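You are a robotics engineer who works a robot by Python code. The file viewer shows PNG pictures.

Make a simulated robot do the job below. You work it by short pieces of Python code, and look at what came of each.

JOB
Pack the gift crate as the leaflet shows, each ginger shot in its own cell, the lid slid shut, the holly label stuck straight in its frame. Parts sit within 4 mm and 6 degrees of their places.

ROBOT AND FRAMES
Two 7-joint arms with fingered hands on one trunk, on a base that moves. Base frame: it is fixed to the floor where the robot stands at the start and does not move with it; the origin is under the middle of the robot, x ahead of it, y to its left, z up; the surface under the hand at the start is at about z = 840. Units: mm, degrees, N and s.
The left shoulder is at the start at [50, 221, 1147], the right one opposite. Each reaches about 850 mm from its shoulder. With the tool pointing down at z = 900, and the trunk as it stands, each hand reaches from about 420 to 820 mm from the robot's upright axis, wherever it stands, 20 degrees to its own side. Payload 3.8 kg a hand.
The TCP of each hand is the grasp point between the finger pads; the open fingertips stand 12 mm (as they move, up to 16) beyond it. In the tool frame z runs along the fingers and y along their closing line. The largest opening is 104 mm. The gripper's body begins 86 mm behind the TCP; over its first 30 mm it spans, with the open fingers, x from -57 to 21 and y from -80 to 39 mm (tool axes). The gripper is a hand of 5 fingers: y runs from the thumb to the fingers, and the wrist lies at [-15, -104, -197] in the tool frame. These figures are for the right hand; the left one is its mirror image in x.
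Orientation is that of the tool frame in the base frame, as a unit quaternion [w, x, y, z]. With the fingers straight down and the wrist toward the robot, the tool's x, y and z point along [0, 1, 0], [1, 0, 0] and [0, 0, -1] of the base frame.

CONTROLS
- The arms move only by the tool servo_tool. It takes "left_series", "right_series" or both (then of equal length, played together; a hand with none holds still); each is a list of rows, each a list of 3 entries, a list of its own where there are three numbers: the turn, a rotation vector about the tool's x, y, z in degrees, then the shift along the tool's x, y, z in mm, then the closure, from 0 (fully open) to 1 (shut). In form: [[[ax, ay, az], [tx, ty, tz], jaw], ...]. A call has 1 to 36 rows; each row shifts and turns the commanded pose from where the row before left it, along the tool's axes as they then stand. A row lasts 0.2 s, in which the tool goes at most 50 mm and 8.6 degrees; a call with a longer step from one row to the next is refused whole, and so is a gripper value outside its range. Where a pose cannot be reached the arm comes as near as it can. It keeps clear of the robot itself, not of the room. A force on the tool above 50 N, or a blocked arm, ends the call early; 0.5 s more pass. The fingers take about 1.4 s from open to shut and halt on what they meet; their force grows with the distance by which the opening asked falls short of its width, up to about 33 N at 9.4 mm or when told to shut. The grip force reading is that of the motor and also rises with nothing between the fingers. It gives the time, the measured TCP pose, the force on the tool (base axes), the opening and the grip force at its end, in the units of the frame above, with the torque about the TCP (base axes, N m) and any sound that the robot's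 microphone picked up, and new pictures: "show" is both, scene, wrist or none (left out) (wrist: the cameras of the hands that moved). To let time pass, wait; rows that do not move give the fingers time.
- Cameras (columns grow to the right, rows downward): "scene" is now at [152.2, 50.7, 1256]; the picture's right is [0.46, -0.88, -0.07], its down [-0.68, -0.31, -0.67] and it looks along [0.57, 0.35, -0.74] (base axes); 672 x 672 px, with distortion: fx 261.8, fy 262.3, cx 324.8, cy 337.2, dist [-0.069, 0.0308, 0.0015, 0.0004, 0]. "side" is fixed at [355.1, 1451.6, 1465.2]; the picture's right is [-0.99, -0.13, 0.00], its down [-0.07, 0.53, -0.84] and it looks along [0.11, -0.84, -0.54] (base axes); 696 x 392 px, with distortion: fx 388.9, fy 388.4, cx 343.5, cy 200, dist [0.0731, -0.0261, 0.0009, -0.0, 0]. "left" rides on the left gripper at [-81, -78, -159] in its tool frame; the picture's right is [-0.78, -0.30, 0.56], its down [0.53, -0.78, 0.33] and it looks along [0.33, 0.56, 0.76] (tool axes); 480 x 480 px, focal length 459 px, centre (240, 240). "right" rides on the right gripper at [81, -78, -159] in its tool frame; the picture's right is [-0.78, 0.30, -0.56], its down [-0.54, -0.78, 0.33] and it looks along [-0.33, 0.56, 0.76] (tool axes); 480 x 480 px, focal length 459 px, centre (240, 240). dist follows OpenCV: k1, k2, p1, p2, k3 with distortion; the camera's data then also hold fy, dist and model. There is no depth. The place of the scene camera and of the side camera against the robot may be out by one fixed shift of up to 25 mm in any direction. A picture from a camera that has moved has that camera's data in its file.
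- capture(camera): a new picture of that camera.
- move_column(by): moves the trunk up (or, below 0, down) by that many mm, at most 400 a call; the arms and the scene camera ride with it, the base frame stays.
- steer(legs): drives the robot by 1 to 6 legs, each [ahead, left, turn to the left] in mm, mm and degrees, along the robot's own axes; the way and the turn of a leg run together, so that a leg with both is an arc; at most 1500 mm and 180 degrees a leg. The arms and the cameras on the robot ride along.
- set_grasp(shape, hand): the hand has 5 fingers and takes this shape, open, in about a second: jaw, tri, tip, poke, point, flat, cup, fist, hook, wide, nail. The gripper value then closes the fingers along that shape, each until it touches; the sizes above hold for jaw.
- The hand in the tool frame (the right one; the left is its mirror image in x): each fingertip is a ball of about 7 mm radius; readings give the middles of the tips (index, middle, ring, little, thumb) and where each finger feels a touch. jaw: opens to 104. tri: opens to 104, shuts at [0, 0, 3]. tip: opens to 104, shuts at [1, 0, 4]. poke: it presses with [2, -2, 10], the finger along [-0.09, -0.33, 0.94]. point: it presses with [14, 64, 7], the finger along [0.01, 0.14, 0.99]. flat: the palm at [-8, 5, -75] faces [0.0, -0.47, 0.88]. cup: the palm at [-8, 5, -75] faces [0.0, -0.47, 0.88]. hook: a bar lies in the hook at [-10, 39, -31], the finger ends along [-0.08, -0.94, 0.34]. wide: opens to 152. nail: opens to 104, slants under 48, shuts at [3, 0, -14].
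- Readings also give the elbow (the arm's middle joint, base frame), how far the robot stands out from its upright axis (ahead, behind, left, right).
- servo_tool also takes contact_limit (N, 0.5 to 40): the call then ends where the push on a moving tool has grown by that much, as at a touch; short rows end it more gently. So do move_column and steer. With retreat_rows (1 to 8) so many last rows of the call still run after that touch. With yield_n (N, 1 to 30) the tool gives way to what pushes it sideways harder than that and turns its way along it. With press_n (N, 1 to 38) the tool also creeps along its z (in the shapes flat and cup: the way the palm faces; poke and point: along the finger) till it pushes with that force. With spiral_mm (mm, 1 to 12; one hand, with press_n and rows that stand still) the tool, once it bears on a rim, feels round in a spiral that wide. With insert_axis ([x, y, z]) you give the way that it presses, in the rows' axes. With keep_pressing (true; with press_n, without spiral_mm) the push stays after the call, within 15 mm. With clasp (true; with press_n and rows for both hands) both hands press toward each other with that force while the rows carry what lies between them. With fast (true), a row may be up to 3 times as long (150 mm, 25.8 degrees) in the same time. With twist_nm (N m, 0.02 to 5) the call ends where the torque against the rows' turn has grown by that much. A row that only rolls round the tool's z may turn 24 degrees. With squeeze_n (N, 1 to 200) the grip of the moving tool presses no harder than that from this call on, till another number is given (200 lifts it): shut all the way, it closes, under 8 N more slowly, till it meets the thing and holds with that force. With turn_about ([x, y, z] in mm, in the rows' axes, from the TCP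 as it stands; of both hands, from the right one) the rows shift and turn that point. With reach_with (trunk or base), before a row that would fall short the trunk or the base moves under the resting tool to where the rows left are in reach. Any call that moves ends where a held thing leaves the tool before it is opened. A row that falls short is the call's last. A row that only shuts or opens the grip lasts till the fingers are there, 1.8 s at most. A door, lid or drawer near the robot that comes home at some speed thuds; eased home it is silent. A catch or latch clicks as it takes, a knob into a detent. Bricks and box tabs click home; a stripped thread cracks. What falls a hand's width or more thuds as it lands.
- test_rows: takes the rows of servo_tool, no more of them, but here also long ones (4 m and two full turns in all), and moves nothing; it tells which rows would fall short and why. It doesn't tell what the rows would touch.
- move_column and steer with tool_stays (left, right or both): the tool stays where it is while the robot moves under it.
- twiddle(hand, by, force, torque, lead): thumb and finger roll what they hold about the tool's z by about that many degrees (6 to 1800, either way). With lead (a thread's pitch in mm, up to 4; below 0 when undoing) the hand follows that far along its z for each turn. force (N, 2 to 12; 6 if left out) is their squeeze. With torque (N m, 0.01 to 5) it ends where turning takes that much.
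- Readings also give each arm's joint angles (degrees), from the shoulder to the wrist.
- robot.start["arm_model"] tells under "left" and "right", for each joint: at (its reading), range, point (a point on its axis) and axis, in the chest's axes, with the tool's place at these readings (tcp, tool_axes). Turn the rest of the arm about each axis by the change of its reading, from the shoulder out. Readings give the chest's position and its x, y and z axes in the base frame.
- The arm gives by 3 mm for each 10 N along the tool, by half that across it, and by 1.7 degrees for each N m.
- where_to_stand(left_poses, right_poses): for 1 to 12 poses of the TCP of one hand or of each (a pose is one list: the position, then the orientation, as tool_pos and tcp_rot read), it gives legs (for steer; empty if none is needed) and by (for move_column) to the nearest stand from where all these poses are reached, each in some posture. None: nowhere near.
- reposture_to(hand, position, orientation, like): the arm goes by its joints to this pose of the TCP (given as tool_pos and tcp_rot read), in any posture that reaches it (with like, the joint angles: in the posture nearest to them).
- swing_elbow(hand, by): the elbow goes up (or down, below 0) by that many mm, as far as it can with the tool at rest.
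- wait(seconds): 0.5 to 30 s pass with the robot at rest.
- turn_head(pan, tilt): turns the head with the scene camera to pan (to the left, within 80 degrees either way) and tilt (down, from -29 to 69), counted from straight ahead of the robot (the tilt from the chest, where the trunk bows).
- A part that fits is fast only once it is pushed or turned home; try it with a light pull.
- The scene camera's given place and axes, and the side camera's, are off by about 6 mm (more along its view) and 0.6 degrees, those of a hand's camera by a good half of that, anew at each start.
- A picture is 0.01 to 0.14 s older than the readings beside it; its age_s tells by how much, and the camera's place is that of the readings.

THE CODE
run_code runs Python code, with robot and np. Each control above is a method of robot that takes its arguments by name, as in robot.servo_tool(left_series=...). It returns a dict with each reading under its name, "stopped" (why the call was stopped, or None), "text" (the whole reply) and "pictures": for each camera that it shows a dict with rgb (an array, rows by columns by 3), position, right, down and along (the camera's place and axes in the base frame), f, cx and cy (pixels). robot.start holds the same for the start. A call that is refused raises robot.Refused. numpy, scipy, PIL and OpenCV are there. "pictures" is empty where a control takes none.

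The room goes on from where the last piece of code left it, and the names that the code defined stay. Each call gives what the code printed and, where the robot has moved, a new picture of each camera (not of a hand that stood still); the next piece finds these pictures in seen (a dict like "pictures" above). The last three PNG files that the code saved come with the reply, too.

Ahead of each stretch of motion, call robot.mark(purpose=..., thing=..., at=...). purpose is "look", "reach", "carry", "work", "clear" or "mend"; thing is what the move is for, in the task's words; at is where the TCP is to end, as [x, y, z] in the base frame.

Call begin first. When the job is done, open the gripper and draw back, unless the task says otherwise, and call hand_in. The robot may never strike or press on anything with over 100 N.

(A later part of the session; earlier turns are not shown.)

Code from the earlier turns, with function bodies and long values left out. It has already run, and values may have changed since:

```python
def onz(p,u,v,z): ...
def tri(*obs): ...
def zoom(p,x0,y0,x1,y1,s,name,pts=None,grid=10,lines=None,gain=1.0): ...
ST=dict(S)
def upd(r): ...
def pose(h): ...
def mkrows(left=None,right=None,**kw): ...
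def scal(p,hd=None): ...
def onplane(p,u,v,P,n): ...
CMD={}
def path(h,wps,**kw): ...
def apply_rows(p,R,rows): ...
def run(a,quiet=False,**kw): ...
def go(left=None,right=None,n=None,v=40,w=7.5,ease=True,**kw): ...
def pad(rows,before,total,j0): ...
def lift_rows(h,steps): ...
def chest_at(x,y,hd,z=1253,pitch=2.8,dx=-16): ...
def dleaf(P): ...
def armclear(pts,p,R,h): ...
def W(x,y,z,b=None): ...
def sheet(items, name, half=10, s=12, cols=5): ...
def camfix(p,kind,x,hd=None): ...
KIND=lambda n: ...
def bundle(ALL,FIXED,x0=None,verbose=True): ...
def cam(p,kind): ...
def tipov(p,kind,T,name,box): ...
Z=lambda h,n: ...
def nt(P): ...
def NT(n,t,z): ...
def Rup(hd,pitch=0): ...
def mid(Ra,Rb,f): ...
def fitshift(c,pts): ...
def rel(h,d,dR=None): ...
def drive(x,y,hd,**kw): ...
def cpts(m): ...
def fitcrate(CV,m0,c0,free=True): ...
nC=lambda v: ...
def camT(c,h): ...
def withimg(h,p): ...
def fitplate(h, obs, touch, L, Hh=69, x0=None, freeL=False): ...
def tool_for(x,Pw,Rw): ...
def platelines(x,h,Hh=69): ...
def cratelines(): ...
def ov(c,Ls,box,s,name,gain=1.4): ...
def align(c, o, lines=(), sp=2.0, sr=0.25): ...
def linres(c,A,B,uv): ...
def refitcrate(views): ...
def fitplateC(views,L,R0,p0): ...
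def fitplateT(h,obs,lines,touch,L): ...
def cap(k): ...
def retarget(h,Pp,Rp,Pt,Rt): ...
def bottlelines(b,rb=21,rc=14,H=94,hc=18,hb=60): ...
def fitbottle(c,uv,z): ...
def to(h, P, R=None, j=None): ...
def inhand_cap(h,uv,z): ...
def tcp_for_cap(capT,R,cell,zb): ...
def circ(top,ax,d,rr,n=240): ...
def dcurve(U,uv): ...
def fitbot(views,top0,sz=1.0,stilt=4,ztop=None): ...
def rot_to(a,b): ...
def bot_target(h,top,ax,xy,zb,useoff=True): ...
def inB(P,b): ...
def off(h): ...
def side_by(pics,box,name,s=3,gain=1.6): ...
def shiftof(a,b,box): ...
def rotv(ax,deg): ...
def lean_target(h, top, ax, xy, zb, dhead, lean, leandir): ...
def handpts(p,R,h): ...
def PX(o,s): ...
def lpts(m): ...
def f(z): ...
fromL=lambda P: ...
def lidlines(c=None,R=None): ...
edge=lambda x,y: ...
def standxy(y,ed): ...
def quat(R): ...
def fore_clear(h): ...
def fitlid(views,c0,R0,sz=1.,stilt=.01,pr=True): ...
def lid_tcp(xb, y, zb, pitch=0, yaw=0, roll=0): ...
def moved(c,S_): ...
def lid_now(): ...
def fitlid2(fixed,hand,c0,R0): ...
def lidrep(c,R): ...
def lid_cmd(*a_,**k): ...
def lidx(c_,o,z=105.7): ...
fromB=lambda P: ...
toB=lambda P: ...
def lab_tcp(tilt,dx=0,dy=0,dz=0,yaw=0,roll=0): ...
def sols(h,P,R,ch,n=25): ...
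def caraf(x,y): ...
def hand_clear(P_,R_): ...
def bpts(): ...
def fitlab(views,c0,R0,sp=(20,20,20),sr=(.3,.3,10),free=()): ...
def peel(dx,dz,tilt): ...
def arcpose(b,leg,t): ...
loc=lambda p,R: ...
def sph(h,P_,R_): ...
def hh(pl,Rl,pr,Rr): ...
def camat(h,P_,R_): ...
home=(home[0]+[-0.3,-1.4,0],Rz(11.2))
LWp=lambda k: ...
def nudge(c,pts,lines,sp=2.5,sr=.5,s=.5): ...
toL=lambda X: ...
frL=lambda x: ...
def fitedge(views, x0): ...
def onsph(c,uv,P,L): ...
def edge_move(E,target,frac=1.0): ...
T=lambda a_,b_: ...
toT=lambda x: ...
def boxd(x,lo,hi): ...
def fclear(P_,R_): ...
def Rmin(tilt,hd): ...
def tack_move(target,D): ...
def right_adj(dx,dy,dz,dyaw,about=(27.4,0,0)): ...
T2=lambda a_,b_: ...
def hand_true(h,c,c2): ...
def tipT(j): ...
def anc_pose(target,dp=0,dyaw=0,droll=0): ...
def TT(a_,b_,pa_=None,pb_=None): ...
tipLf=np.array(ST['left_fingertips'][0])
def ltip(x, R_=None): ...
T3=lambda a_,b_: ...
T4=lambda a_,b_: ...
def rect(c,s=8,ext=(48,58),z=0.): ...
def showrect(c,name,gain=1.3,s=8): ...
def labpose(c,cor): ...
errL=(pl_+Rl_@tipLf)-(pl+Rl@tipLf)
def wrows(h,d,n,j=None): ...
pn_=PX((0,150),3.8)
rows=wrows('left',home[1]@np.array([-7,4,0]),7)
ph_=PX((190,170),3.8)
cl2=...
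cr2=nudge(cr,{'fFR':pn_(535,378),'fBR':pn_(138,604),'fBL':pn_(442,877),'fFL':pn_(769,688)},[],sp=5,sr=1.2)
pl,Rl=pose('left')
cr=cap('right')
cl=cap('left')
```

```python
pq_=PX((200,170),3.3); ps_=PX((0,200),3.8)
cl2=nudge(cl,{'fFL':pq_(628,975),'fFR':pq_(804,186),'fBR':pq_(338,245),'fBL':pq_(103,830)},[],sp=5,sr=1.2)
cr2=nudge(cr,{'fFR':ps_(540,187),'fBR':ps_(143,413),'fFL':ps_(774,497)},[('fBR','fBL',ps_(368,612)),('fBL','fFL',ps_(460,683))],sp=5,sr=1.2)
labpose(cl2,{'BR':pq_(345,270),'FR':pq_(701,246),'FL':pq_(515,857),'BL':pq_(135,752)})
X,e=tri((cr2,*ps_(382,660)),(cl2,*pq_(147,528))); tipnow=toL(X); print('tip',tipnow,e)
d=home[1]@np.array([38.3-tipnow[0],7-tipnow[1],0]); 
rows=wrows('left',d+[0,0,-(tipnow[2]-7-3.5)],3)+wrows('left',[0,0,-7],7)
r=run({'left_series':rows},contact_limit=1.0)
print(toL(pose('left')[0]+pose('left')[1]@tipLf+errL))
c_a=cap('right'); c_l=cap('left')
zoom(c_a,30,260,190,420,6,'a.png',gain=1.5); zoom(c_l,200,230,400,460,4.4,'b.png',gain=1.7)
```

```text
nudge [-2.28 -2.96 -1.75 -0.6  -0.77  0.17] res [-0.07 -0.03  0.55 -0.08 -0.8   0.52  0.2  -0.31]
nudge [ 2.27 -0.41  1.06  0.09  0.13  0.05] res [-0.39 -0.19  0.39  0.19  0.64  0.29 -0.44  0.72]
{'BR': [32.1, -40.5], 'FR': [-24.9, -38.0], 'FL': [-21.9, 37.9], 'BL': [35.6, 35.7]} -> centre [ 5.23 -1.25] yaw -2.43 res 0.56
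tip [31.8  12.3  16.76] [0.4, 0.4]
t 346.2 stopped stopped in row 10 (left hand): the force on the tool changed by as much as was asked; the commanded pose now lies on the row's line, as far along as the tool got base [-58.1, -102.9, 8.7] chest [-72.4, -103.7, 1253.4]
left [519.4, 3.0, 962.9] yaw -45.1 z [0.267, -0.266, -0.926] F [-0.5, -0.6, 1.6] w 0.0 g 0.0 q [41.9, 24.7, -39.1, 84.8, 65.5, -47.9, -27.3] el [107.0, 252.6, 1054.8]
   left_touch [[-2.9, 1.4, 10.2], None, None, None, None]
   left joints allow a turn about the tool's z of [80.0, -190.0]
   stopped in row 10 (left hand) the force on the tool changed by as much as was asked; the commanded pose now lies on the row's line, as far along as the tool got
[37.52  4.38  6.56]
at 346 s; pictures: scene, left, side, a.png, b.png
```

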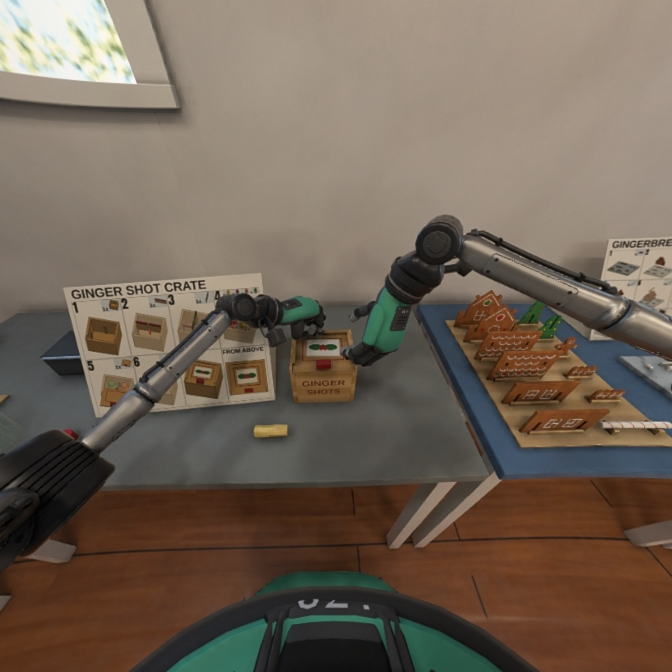

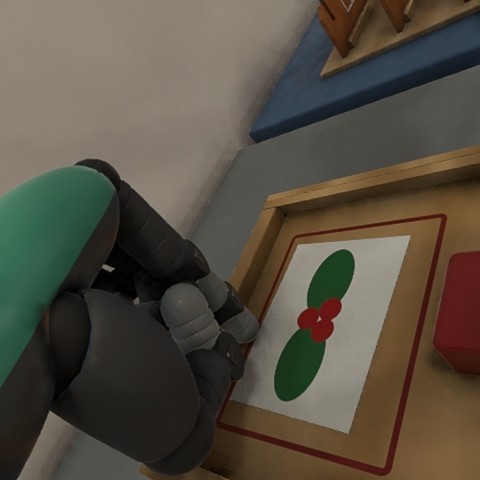

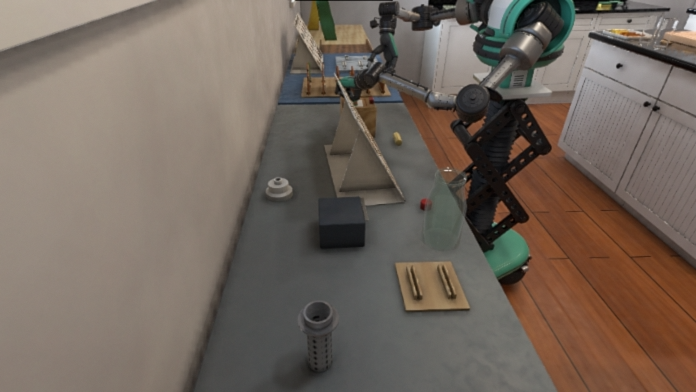

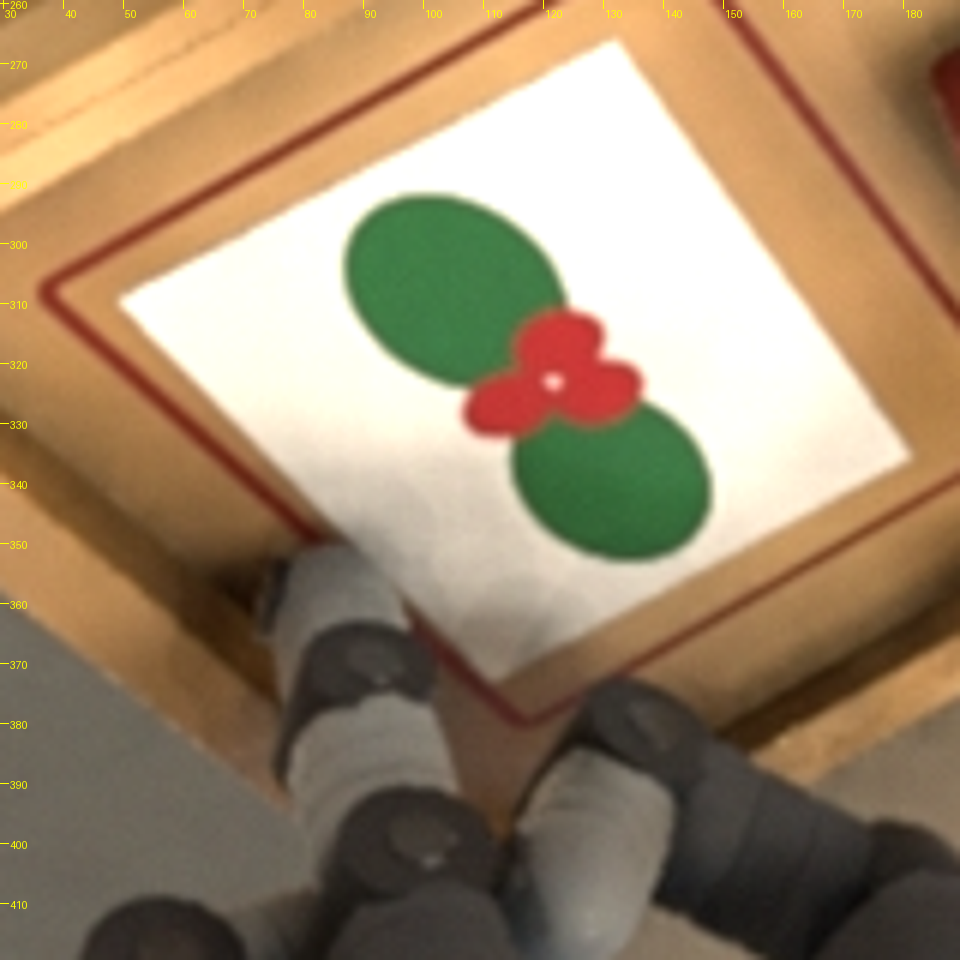

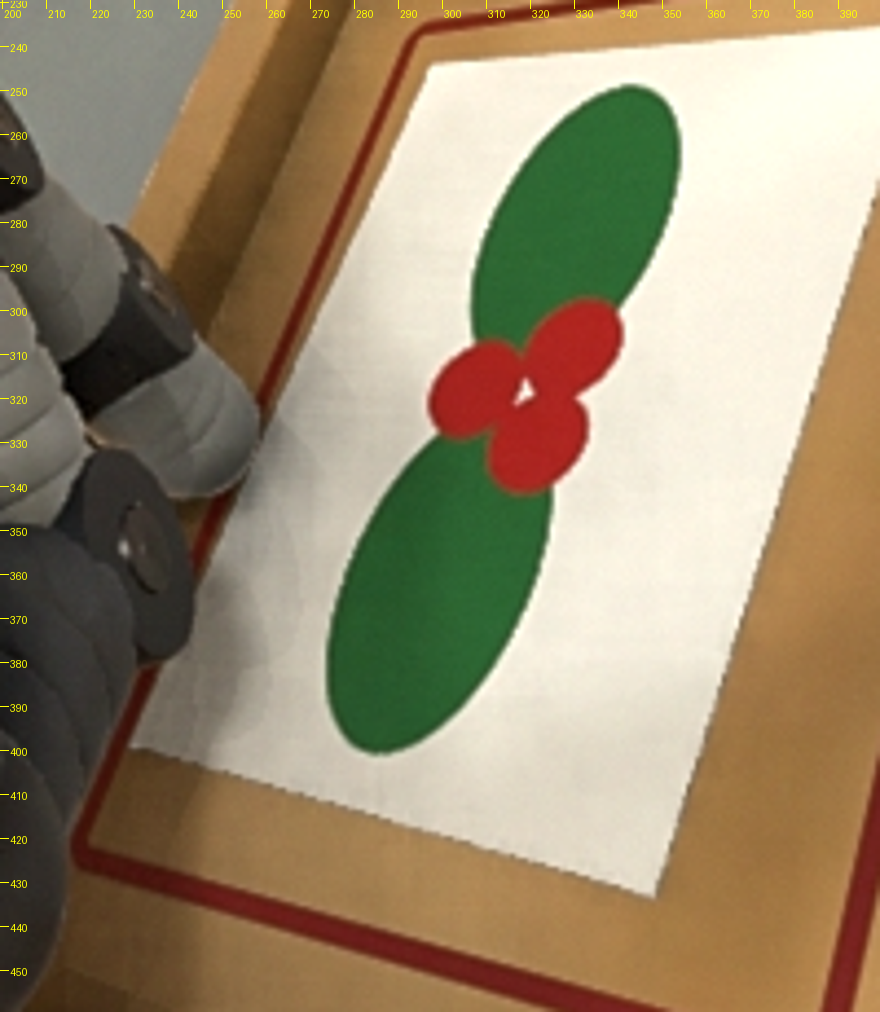

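```python
rows=wrows('left',[0,0,0],2)+wrows('left',home[1]@np.array([-9.5,1,0]),9)
r=run({'left_series':rows},press_n=4)
print(toL(pose('left')[0]+pose('left')[1]@tipLf+errL), home[1].T@np.array(ST['left_wrist_force']),ST['left_fingertips'][0])
cr=cap('right'); cl=cap('left')
zoom(cr,0,200,260,450,3.8,'a.png',gain=1.4); zoom(cl,200,170,480,480,3.3,'b.png',gain=1.7)
```

```text
t 348.9 stopped None base [-58.1, -102.9, 8.7] chest [-72.4, -103.9, 1253.4]
left [511.3, 3.7, 960.5] yaw -44.9 z [0.267, -0.264, -0.927] F [1.9, 0.1, 4.1] w 0.0 g 0.2 q [40.5, 25.7, -39.0, 87.2, 64.7, -47.7, -26.0] el [99.2, 255.0, 1053.8]
   left_touch [[-2.8, -1.3, 7.5], None, None, None, None]
   left joints allow a turn about the tool's z of [90.0, -130.0]
[29.72  6.64  4.15] [ 1.88 -0.27  4.1 ] [-1.8, 0.4, 2.3]
at 349 s; pictures: scene, left, side, a.png, b.png
```

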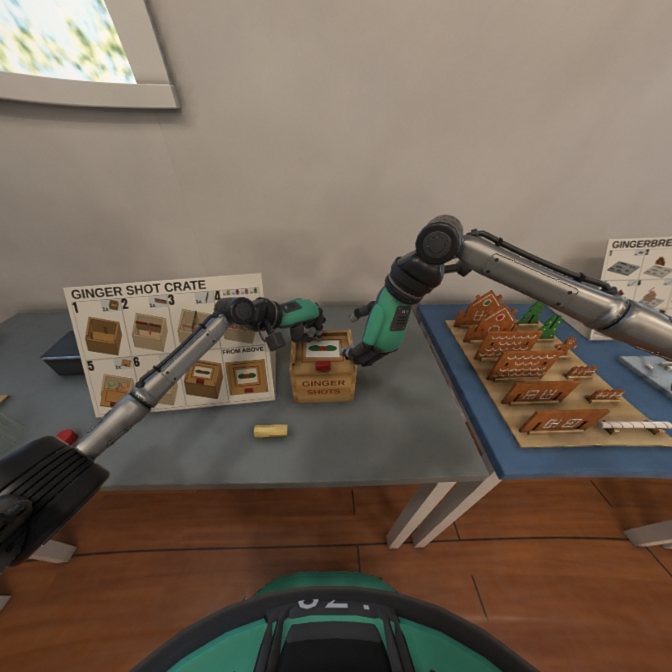

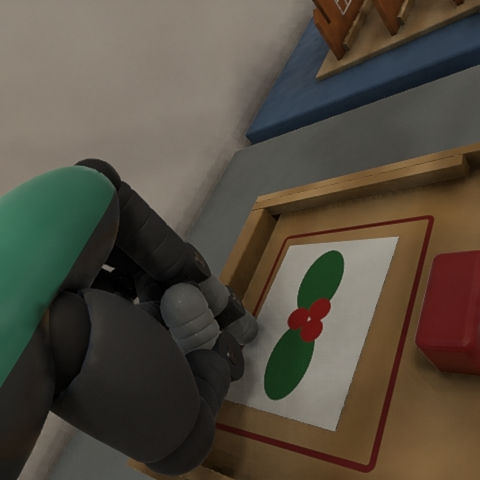

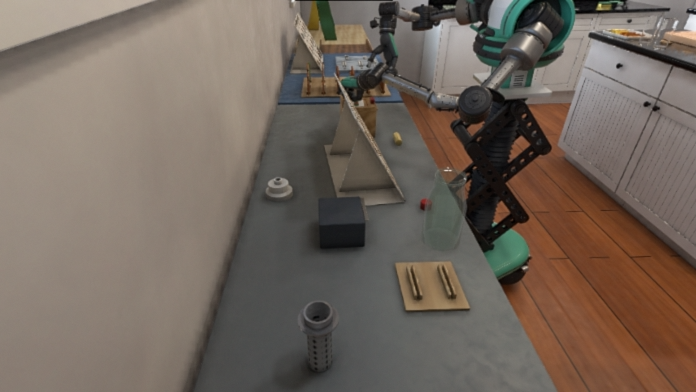

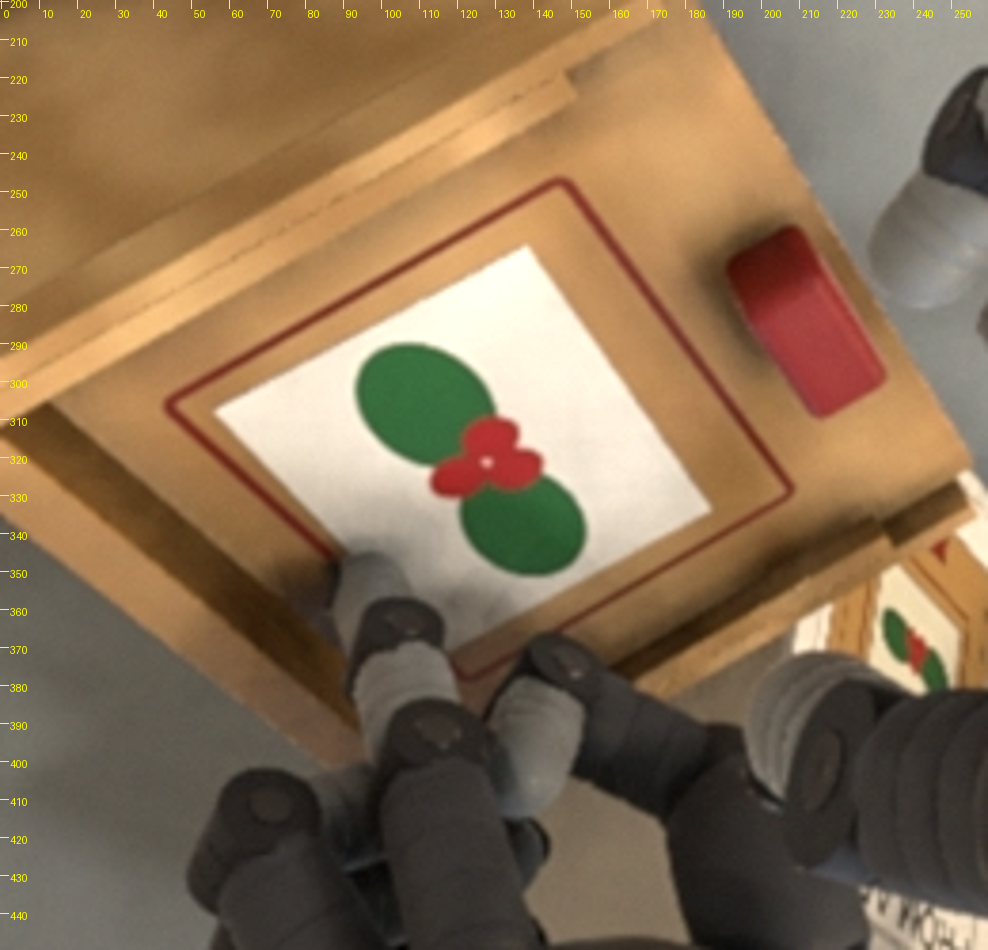

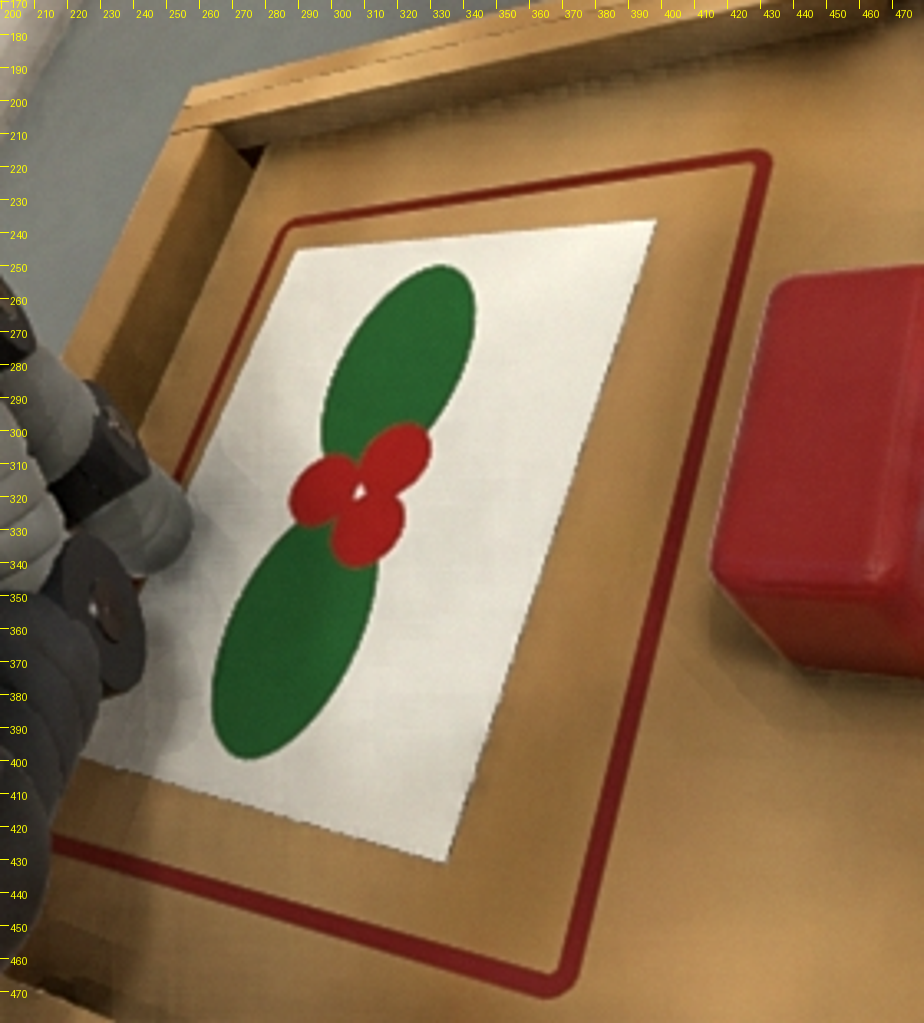

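```python
home_shut=home
c_prev=cr2
# lid shift seen by the resting right camera
sh=[toL(onz(c_prev,*ps_(*b_),home[0][2]))-toL(onz(c_prev,*ps_(*a_),home[0][2])) for a_,b_ in(((540,187),(562,180)),((143,413),(168,405)),((774,497),(793,491)))]
print(np.round(sh,1)); dl=np.mean(sh,0)
home=(home_shut[0]+home_shut[1]@[dl[0],dl[1],0],home_shut[1])
cl2=nudge(cl,{'fFL':pq_(562,993),'fFR':pq_(767,155),'fBR':pq_(290,224)},[('fBR','fBL',pq_(180,470)),('fBL','fFL',pq_(60,845))],sp=5,sr=1.2)
cr2=nudge(cr,{'fFR':ps_(562,180),'fBR':ps_(168,405),'fFL':ps_(793,491),'fBL':ps_(467,679)},[],sp=5,sr=1.2)
labpose(cl2,{'BR':pq_(296,250),'FR':pq_(657,219),'FL':pq_(446,863)})
labpose(cr2,{'BR':ps_(213,411),'FR':ps_(527,245),'FL':ps_(712,510)})
X,e=tri((cr2,*ps_(374,590)),(cl2,*pq_(143,524))); print('tip',toL(X),e)
pr_,Rr_=pose('right'); print(toL(pr_),home[1].T@Rr_,ST['right_fingertips'],ST['right_joint angles'])
pl,Rl=pose('left'); X_,r_=sph('left',pl,Rl); print(np.c_[[toL(x) for x in X_],r_][10:].round(0))
```

```text
[[-3.5  1.   0. ]
 [-3.7  1.1  0. ]
 [-3.7  1.3  0. ]]
nudge [-0.42 -1.08 -2.14 -0.41 -0.37 -0.12] res [-0.29  0.01  0.83 -0.17 -1.7   0.41  0.97  0.52]
nudge [ 2.29 -0.98  0.69 -0.03  0.18 -0.18] res [ 0.14  0.08 -0.4  -0.15 -0.34  0.18  0.62 -0.09]
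{'BR': [31.7, -40.3], 'FR': [-24.6, -38.0], 'FL': [-21.7, 37.8]} -> centre [ 5.01 -1.23] yaw -2.25 res 0.11
{'BR': [31.6, -40.4], 'FR': [-25.2, -38.2], 'FL': [-21.6, 38.6]} -> centre [ 4.93 -1.08] yaw -2.62 res 0.48
tip [32.76  7.11  5.43] [0.2, 0.2]
[-65.88 -61.92 105.4 ] [[ 0.41 -0.66  0.62]
 [-0.86 -0.06  0.51]
 [-0.3  -0.74 -0.59]] [[6.0, 27.6, 3.7], [-10.8, 27.5, 4.4], [-28.3, 28.3, -0.3], [-43.0, 29.9, -12.4], [-0.5, -27.9, 3.2]] [72.8, 44.2, -66.1, 109.1, 86.2, -81.7, -145.4]
[[  28.   45.   92.   36.]
 [   2.   83.  111.   38.]
 [ -23.  121.  130.   40.]
 [ -49.  158.  152.   45.]
 [-118.   77.  130.   26.]
 [ -69.   90.  130.   12.]
 [ -13.   70.   79.   22.]]
at 349 s; pictures: none, as the robot has not moved
```

```python
pt_,Rt_=hand_true('right',cr,cr2); errR=pt_-pose('right')[0]; print(errR)
tipR=np.array(ST['right_fingertips'][0])
pc,Rc_=CMD.get('right',pose('right'))
Ppre=frL([-77,-2,10.5])-Rc_@tipR-errR
Pm=(pc+Ppre)/2+home[1]@np.array([-12,0,0])
print(hh(pl,Rl,Ppre+home[1]@np.array([12,0,0]),Rc_))
a=mkrows(right=[(Pm,Rc_,0.6),(Ppre,Rc_,0.6)],v=20)
t=robot.test_rows(**a); print(t['text'][:200])
robot.mark(purpose='mend',thing='lid',at=(Ppre+home[1]@np.array([10,0,0])).round().tolist())
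r=run(a)
r=run({'left_series':wrows('left',[0,0,0],5)},press_n=12,keep_pressing=True)
print(home[1].T@np.array(ST['left_wrist_force']),ST['left_fingertips'][0],ST['left_touch'][0])
cr=cap('right'); cl=cap('left')
zoom(cr,0,180,300,460,3.3,'a.png',gain=1.4); zoom(cl,200,170,480,480,3.3,'b.png',gain=1.7)
```

```text
[ 1.67 -0.78  1.  ]
34.50053998239721
every row is in reach
right fingertips at the last pose, as now bent (base frame): [[403.0, -28.0, 959.0], [393.0, -15.0, 964.0], [381.0, -5.0, 972.0], [365.0, -1.0, 982.0], [434.0, -13.0, 1003.0]]
t 350.5 stopped None base [-58.2, -102.9, 8.7] chest [-72.8, -103.5, 1253.4]
right [414.9, -19.5, 984.2] yaw -164.0 z [0.512, 0.622, -0.593] F [0.3, 0.4, -0.8] w 41.0 g 0.1 q [67.8, 33.7, -72.7, 103.4, 75.7, -75.0, -141.4] el [253.8, -415.0, 1150.6]
   left_touch [[-3.2, 0.3, 9.0], None, None, None, None]
   right joints allow a turn about the tool's z of [290.0, -140.0]
t 351.8 stopped None base [-58.2, -102.9, 8.7] chest [-75.2, -103.9, 1254.4]
left [509.6, 4.9, 961.7] yaw -45.0 z [0.273, -0.269, -0.924] F [-1.8, 0.1, 11.9] w 0.0 g 0.0 q [40.3, 25.7, -38.8, 87.2, 65.0, -47.3, -26.5] el [95.6, 256.6, 1048.4]
   left_mean force [-1.07, 0.83, 9.7]
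   left_still pressing with 12
   left_touch [[-3.8, 2.7, 10.6], None, None, None, None]
   right_mean force [0.12, -0.16, -0.06]
   left joints allow a turn about the tool's z of [90.0, -90.0]
[-1.75  0.45 11.9 ] [-1.8, 0.4, 2.3] [-3.8, 2.7, 10.6]
at 352 s; pictures: scene, right, side, a.png, b.png
```

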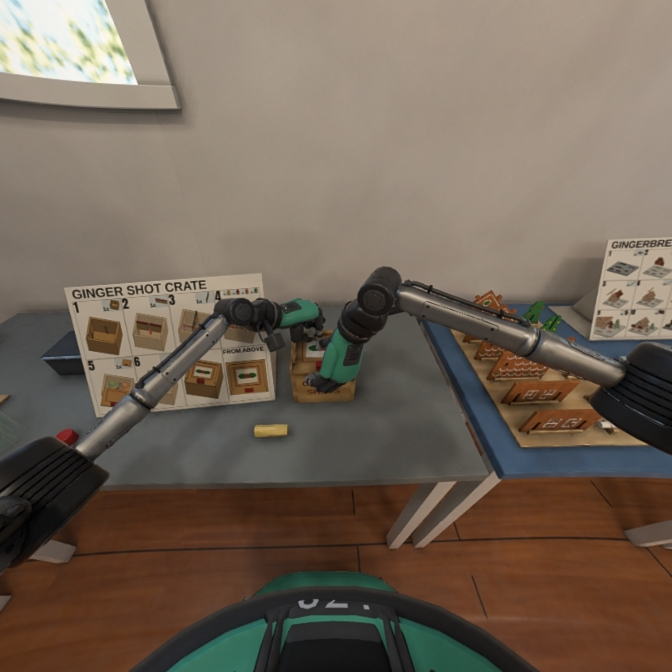

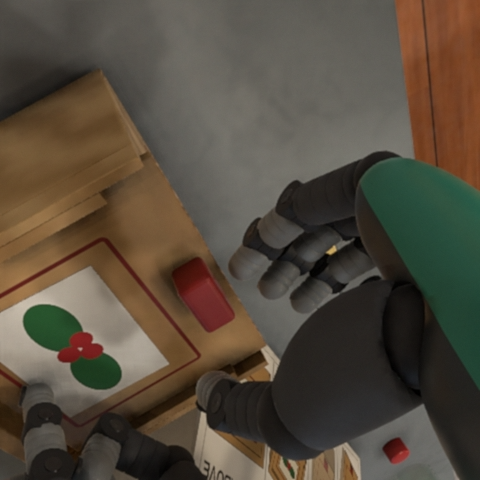

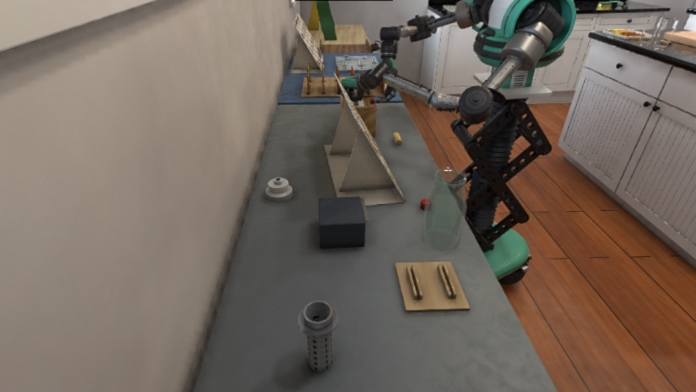

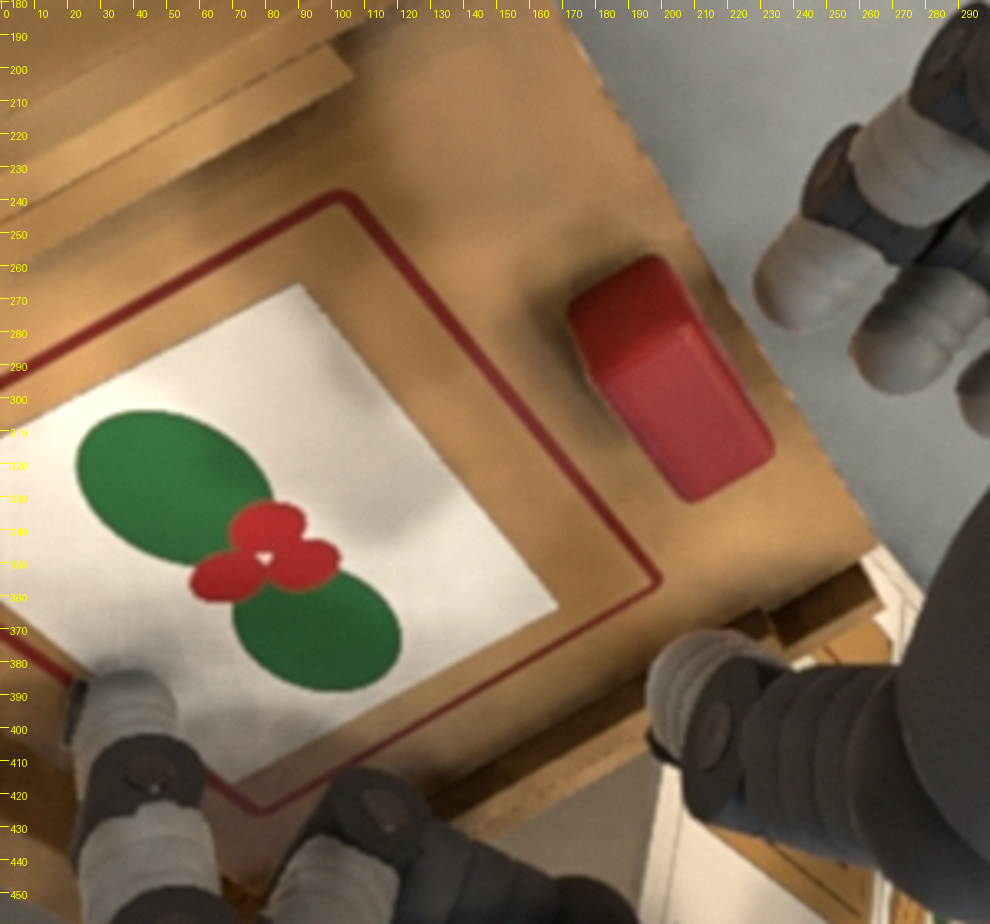

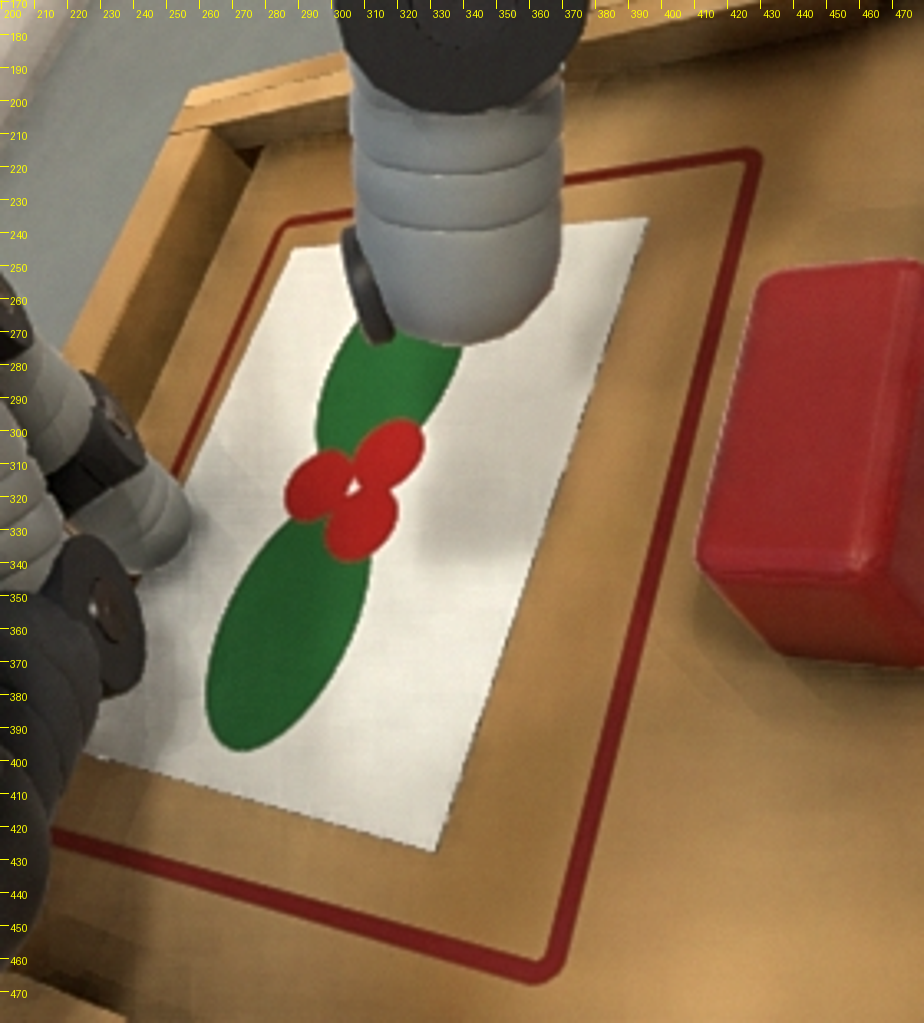

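```python
rows=wrows('right',home[1]@np.array([5,0,0]),2)+wrows('right',home[1]@np.array([9,0,0]),8)
r=run({'right_series':rows},contact_limit=16)
print('L',home[1].T@np.array(ST['left_wrist_force']),ST['left_fingertips'][0],ST['left_touch'][0],'R',home[1].T@np.array(ST['right_wrist_force']),ST['right_fingertips'][0])
cr=cap('right'); cl=cap('left')
zoom(cr,0,180,300,460,3.3,'a.png',gain=1.4); zoom(cl,200,170,480,480,3.3,'b.png',gain=1.7)
```

```text
t 354.3 stopped None base [-58.2, -102.9, 8.7] chest [-77.4, -104.5, 1254.3]
right [423.6, -18.9, 986.2] yaw -163.7 z [0.507, 0.622, -0.597] F [-6.9, -2.6, 4.7] w 41.0 g 0.0 q [68.4, 32.5, -72.3, 100.4, 76.9, -75.6, -143.3] el [256.3, -412.3, 1153.4]
   left_still pressing with 12
   left_touch [[-4.6, 1.7, 11.0], None, None, None, None]
   right_touch [[8.1, 29.4, 9.7], None, None, None, None]
   right joints allow a turn about the tool's z of [290.0, -140.0]
L [ 2.1   0.81 11.5 ] [-1.8, 0.4, 2.3] [-4.6, 1.7, 11.0] R [-7.27 -1.21  4.7 ] [5.2, 28.5, 4.8]
at 354 s; pictures: scene, right, side, a.png, b.png
```

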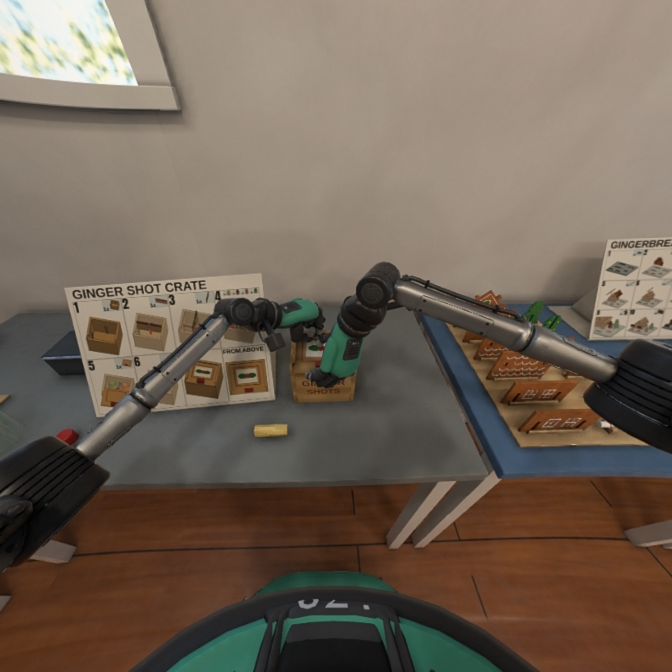

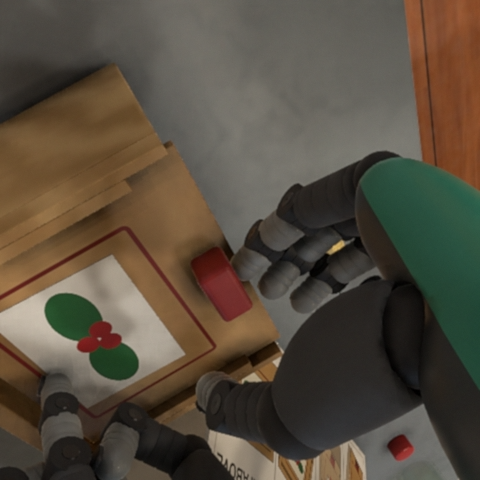

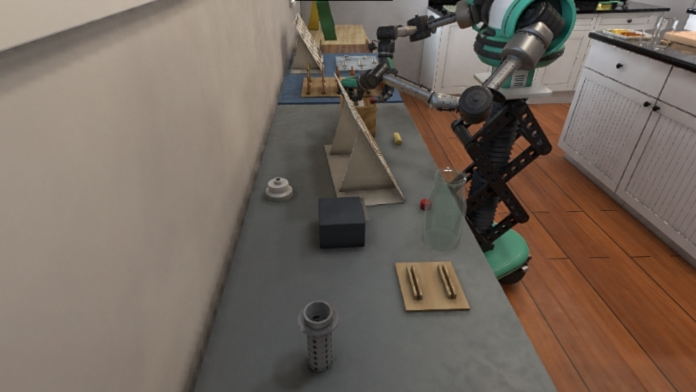

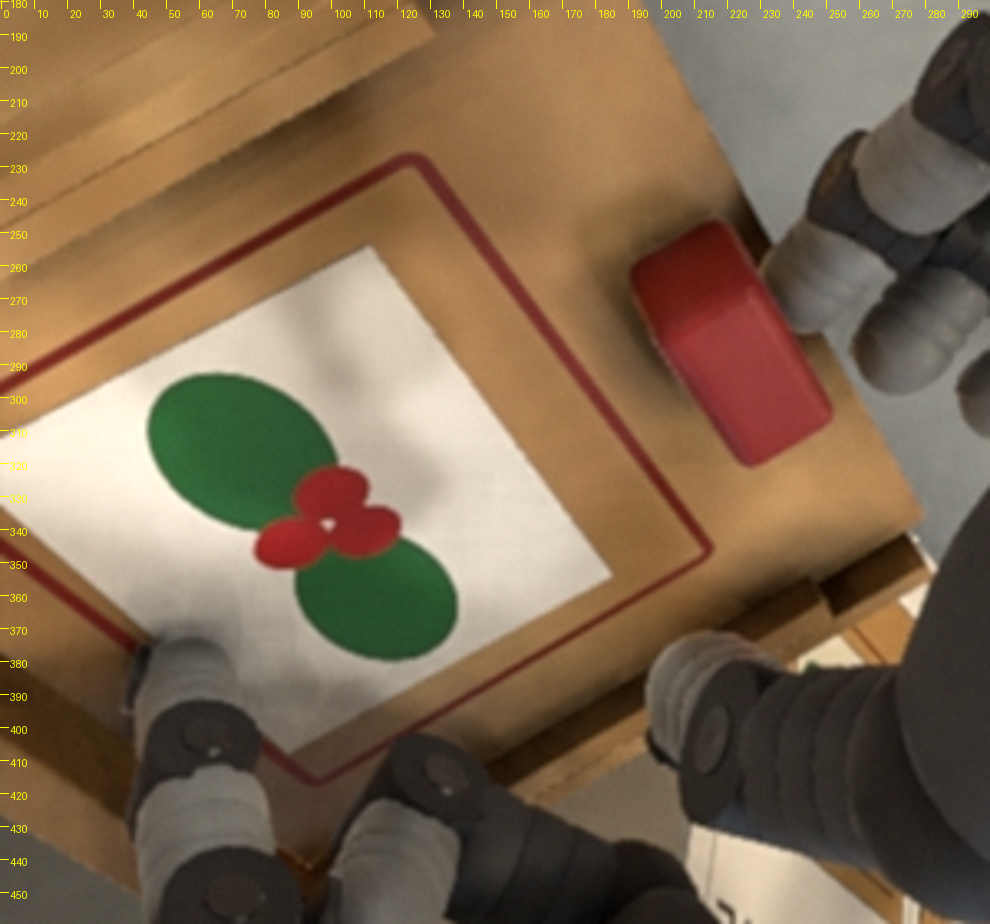

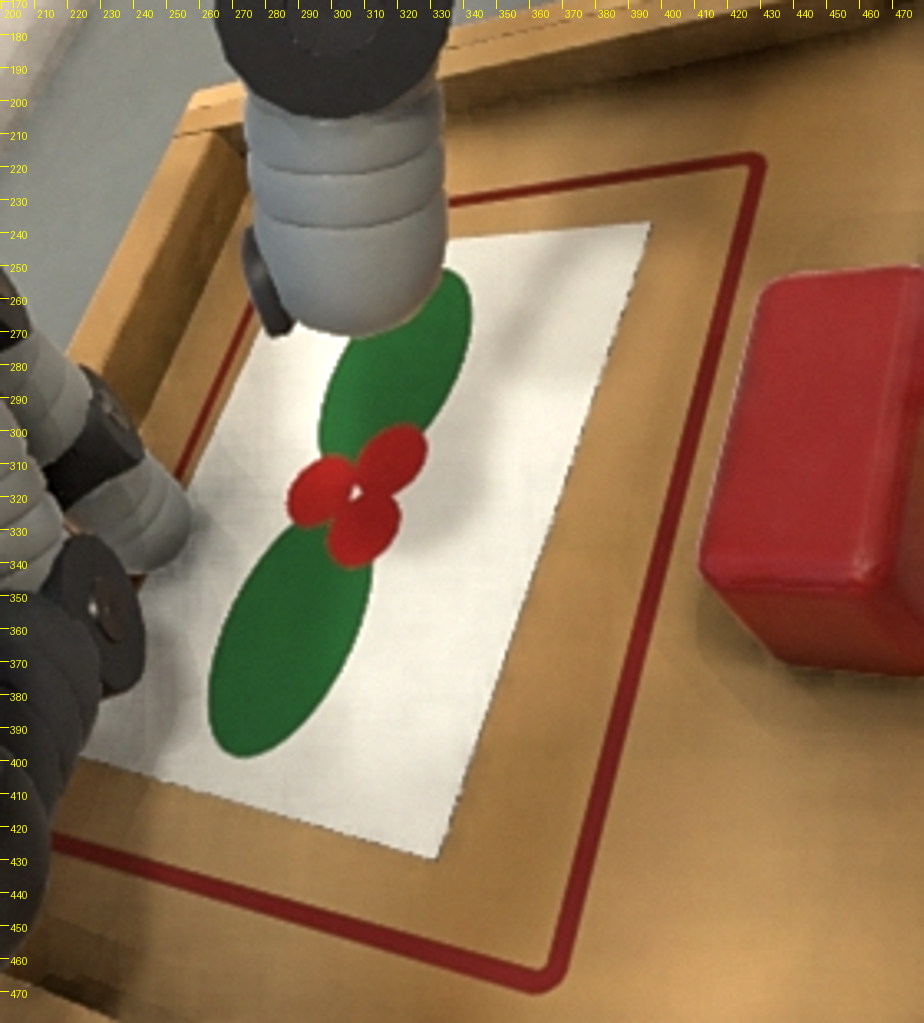

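```python
rows=wrows('right',home[1]@np.array([7,0,1.5]),7)
r=run({'right_series':rows},contact_limit=12)
print('L',home[1].T@np.array(ST['left_wrist_force']),ST['left_fingertips'][0],ST['left_touch'][0],'R',home[1].T@np.array(ST['right_wrist_force']),ST['right_fingertips'][0])
cr=cap('right'); cl=cap('left')
zoom(cr,0,130,300,460,3,'a.png',gain=1.4); zoom(cl,200,170,480,480,3.3,'b.png',gain=1.7)
```

```text
t 356.2 stopped None base [-58.2, -102.8, 8.7] chest [-77.1, -102.4, 1254.0]
right [428.2, -18.7, 986.4] yaw -163.7 z [0.502, 0.622, -0.602] F [-11.3, -3.6, 2.2] w 42.9 g 0.0 q [68.7, 31.8, -72.1, 98.7, 77.5, -76.0, -144.3] el [261.1, -410.8, 1155.0]
   left_still pressing with 12
   left_touch [[-4.1, 4.8, 9.9], None, None, None, None]
   right_touch [[9.4, 30.8, 9.8], None, None, None, None]
   right joints allow a turn about the tool's z of [290.0, -140.0]
L [ 4.05  2.97 12.3 ] [-1.8, 2.7, 4.1] [-4.1, 4.8, 9.9] R [-11.78  -1.34   2.2 ] [5.8, 29.6, 4.0]
at 356 s; pictures: scene, right, side, a.png, b.png
```

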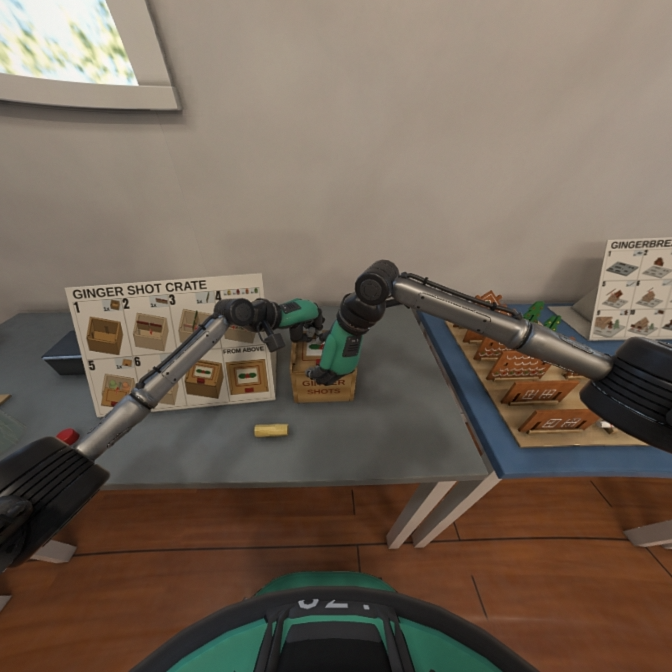

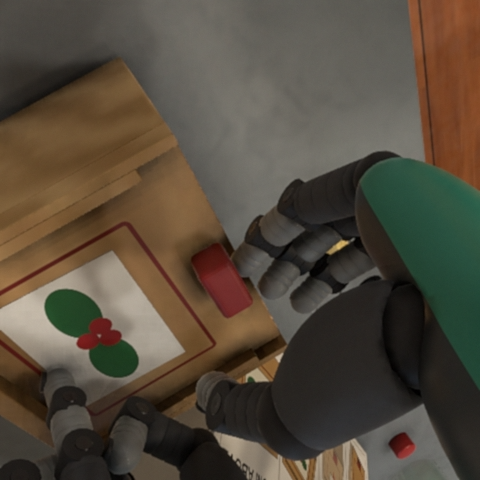

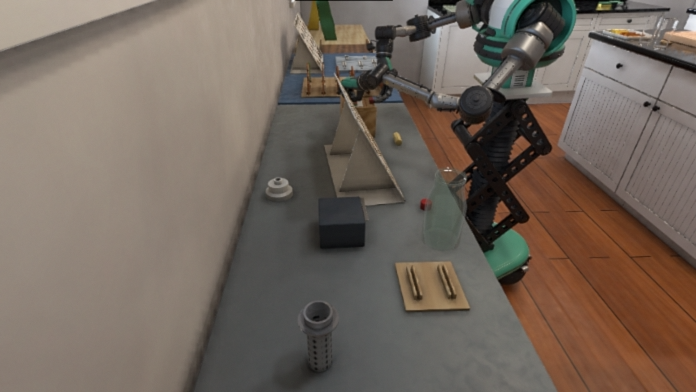

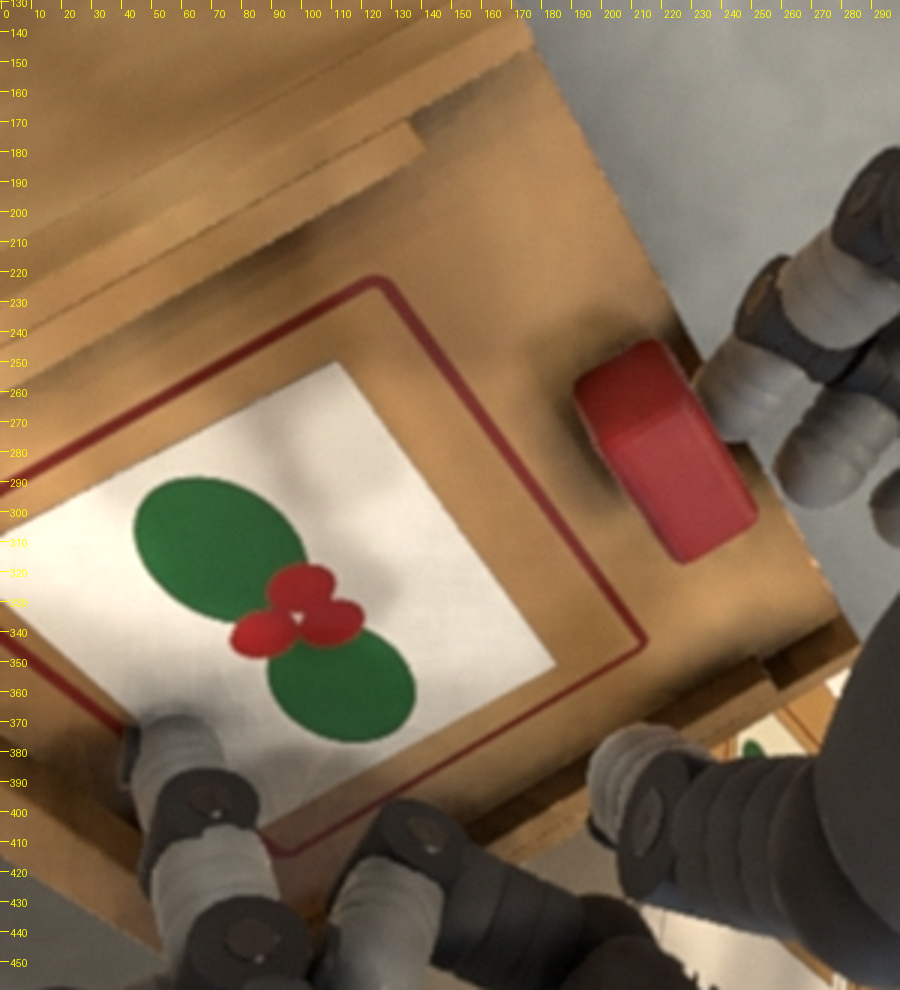

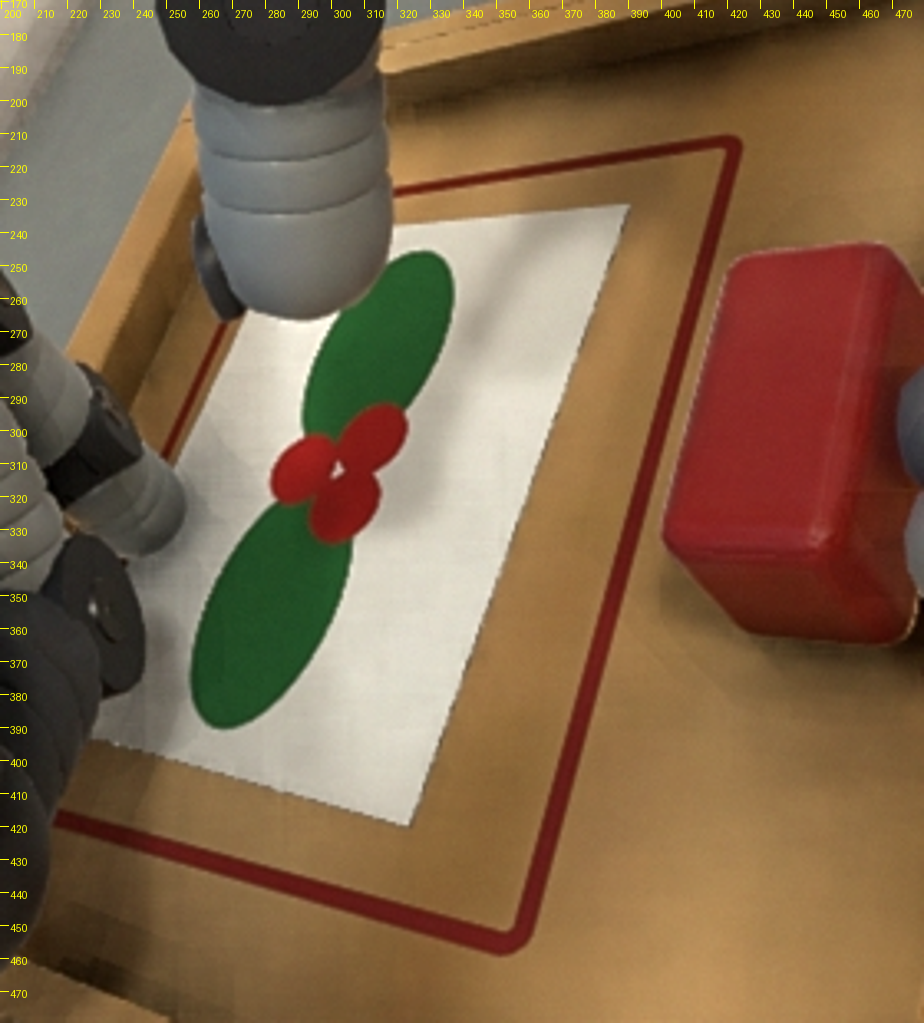

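```python
rows=wrows('left',home[1]@np.array([-7,2.5,0]),7)
r=run({'left_series':rows},press_n=15,keep_pressing=True)
print('L',home[1].T@np.array(ST['left_wrist_force']),ST['left_fingertips'][0],ST['left_touch'][0],'R',home[1].T@np.array(ST['right_wrist_force']),ST['right_fingertips'][0])
cr=cap('right'); cl=cap('left')
zoom(cr,0,130,300,460,3,'a.png',gain=1.4); zoom(cl,200,170,480,480,3.3,'b.png',gain=1.7)
```

```text
t 358.1 stopped None base [-58.2, -102.8, 8.7] chest [-76.7, -102.3, 1254.0]
left [508.8, 7.5, 959.6] yaw -44.6 z [0.289, -0.269, -0.918] F [10.5, 3.7, 15.6] w 0.0 g 0.0 q [39.1, 26.4, -38.5, 88.1, 64.6, -46.2, -26.6] el [93.6, 259.7, 1048.2]
   left_still pressing with 15
   left_touch [[-3.0, 8.8, 10.5], None, None, None, None]
   right_touch [[11.0, 30.3, 9.8], None, None, None, None]
   left joints allow a turn about the tool's z of [100.0, -90.0]
L [11.02  1.59 15.6 ] [-0.7, 5.8, 5.2] [-3.0, 8.8, 10.5] R [-13.47  -0.59  -0.3 ] [5.5, 29.4, 4.0]
at 358 s; pictures: scene, left, side, a.png, b.png
```

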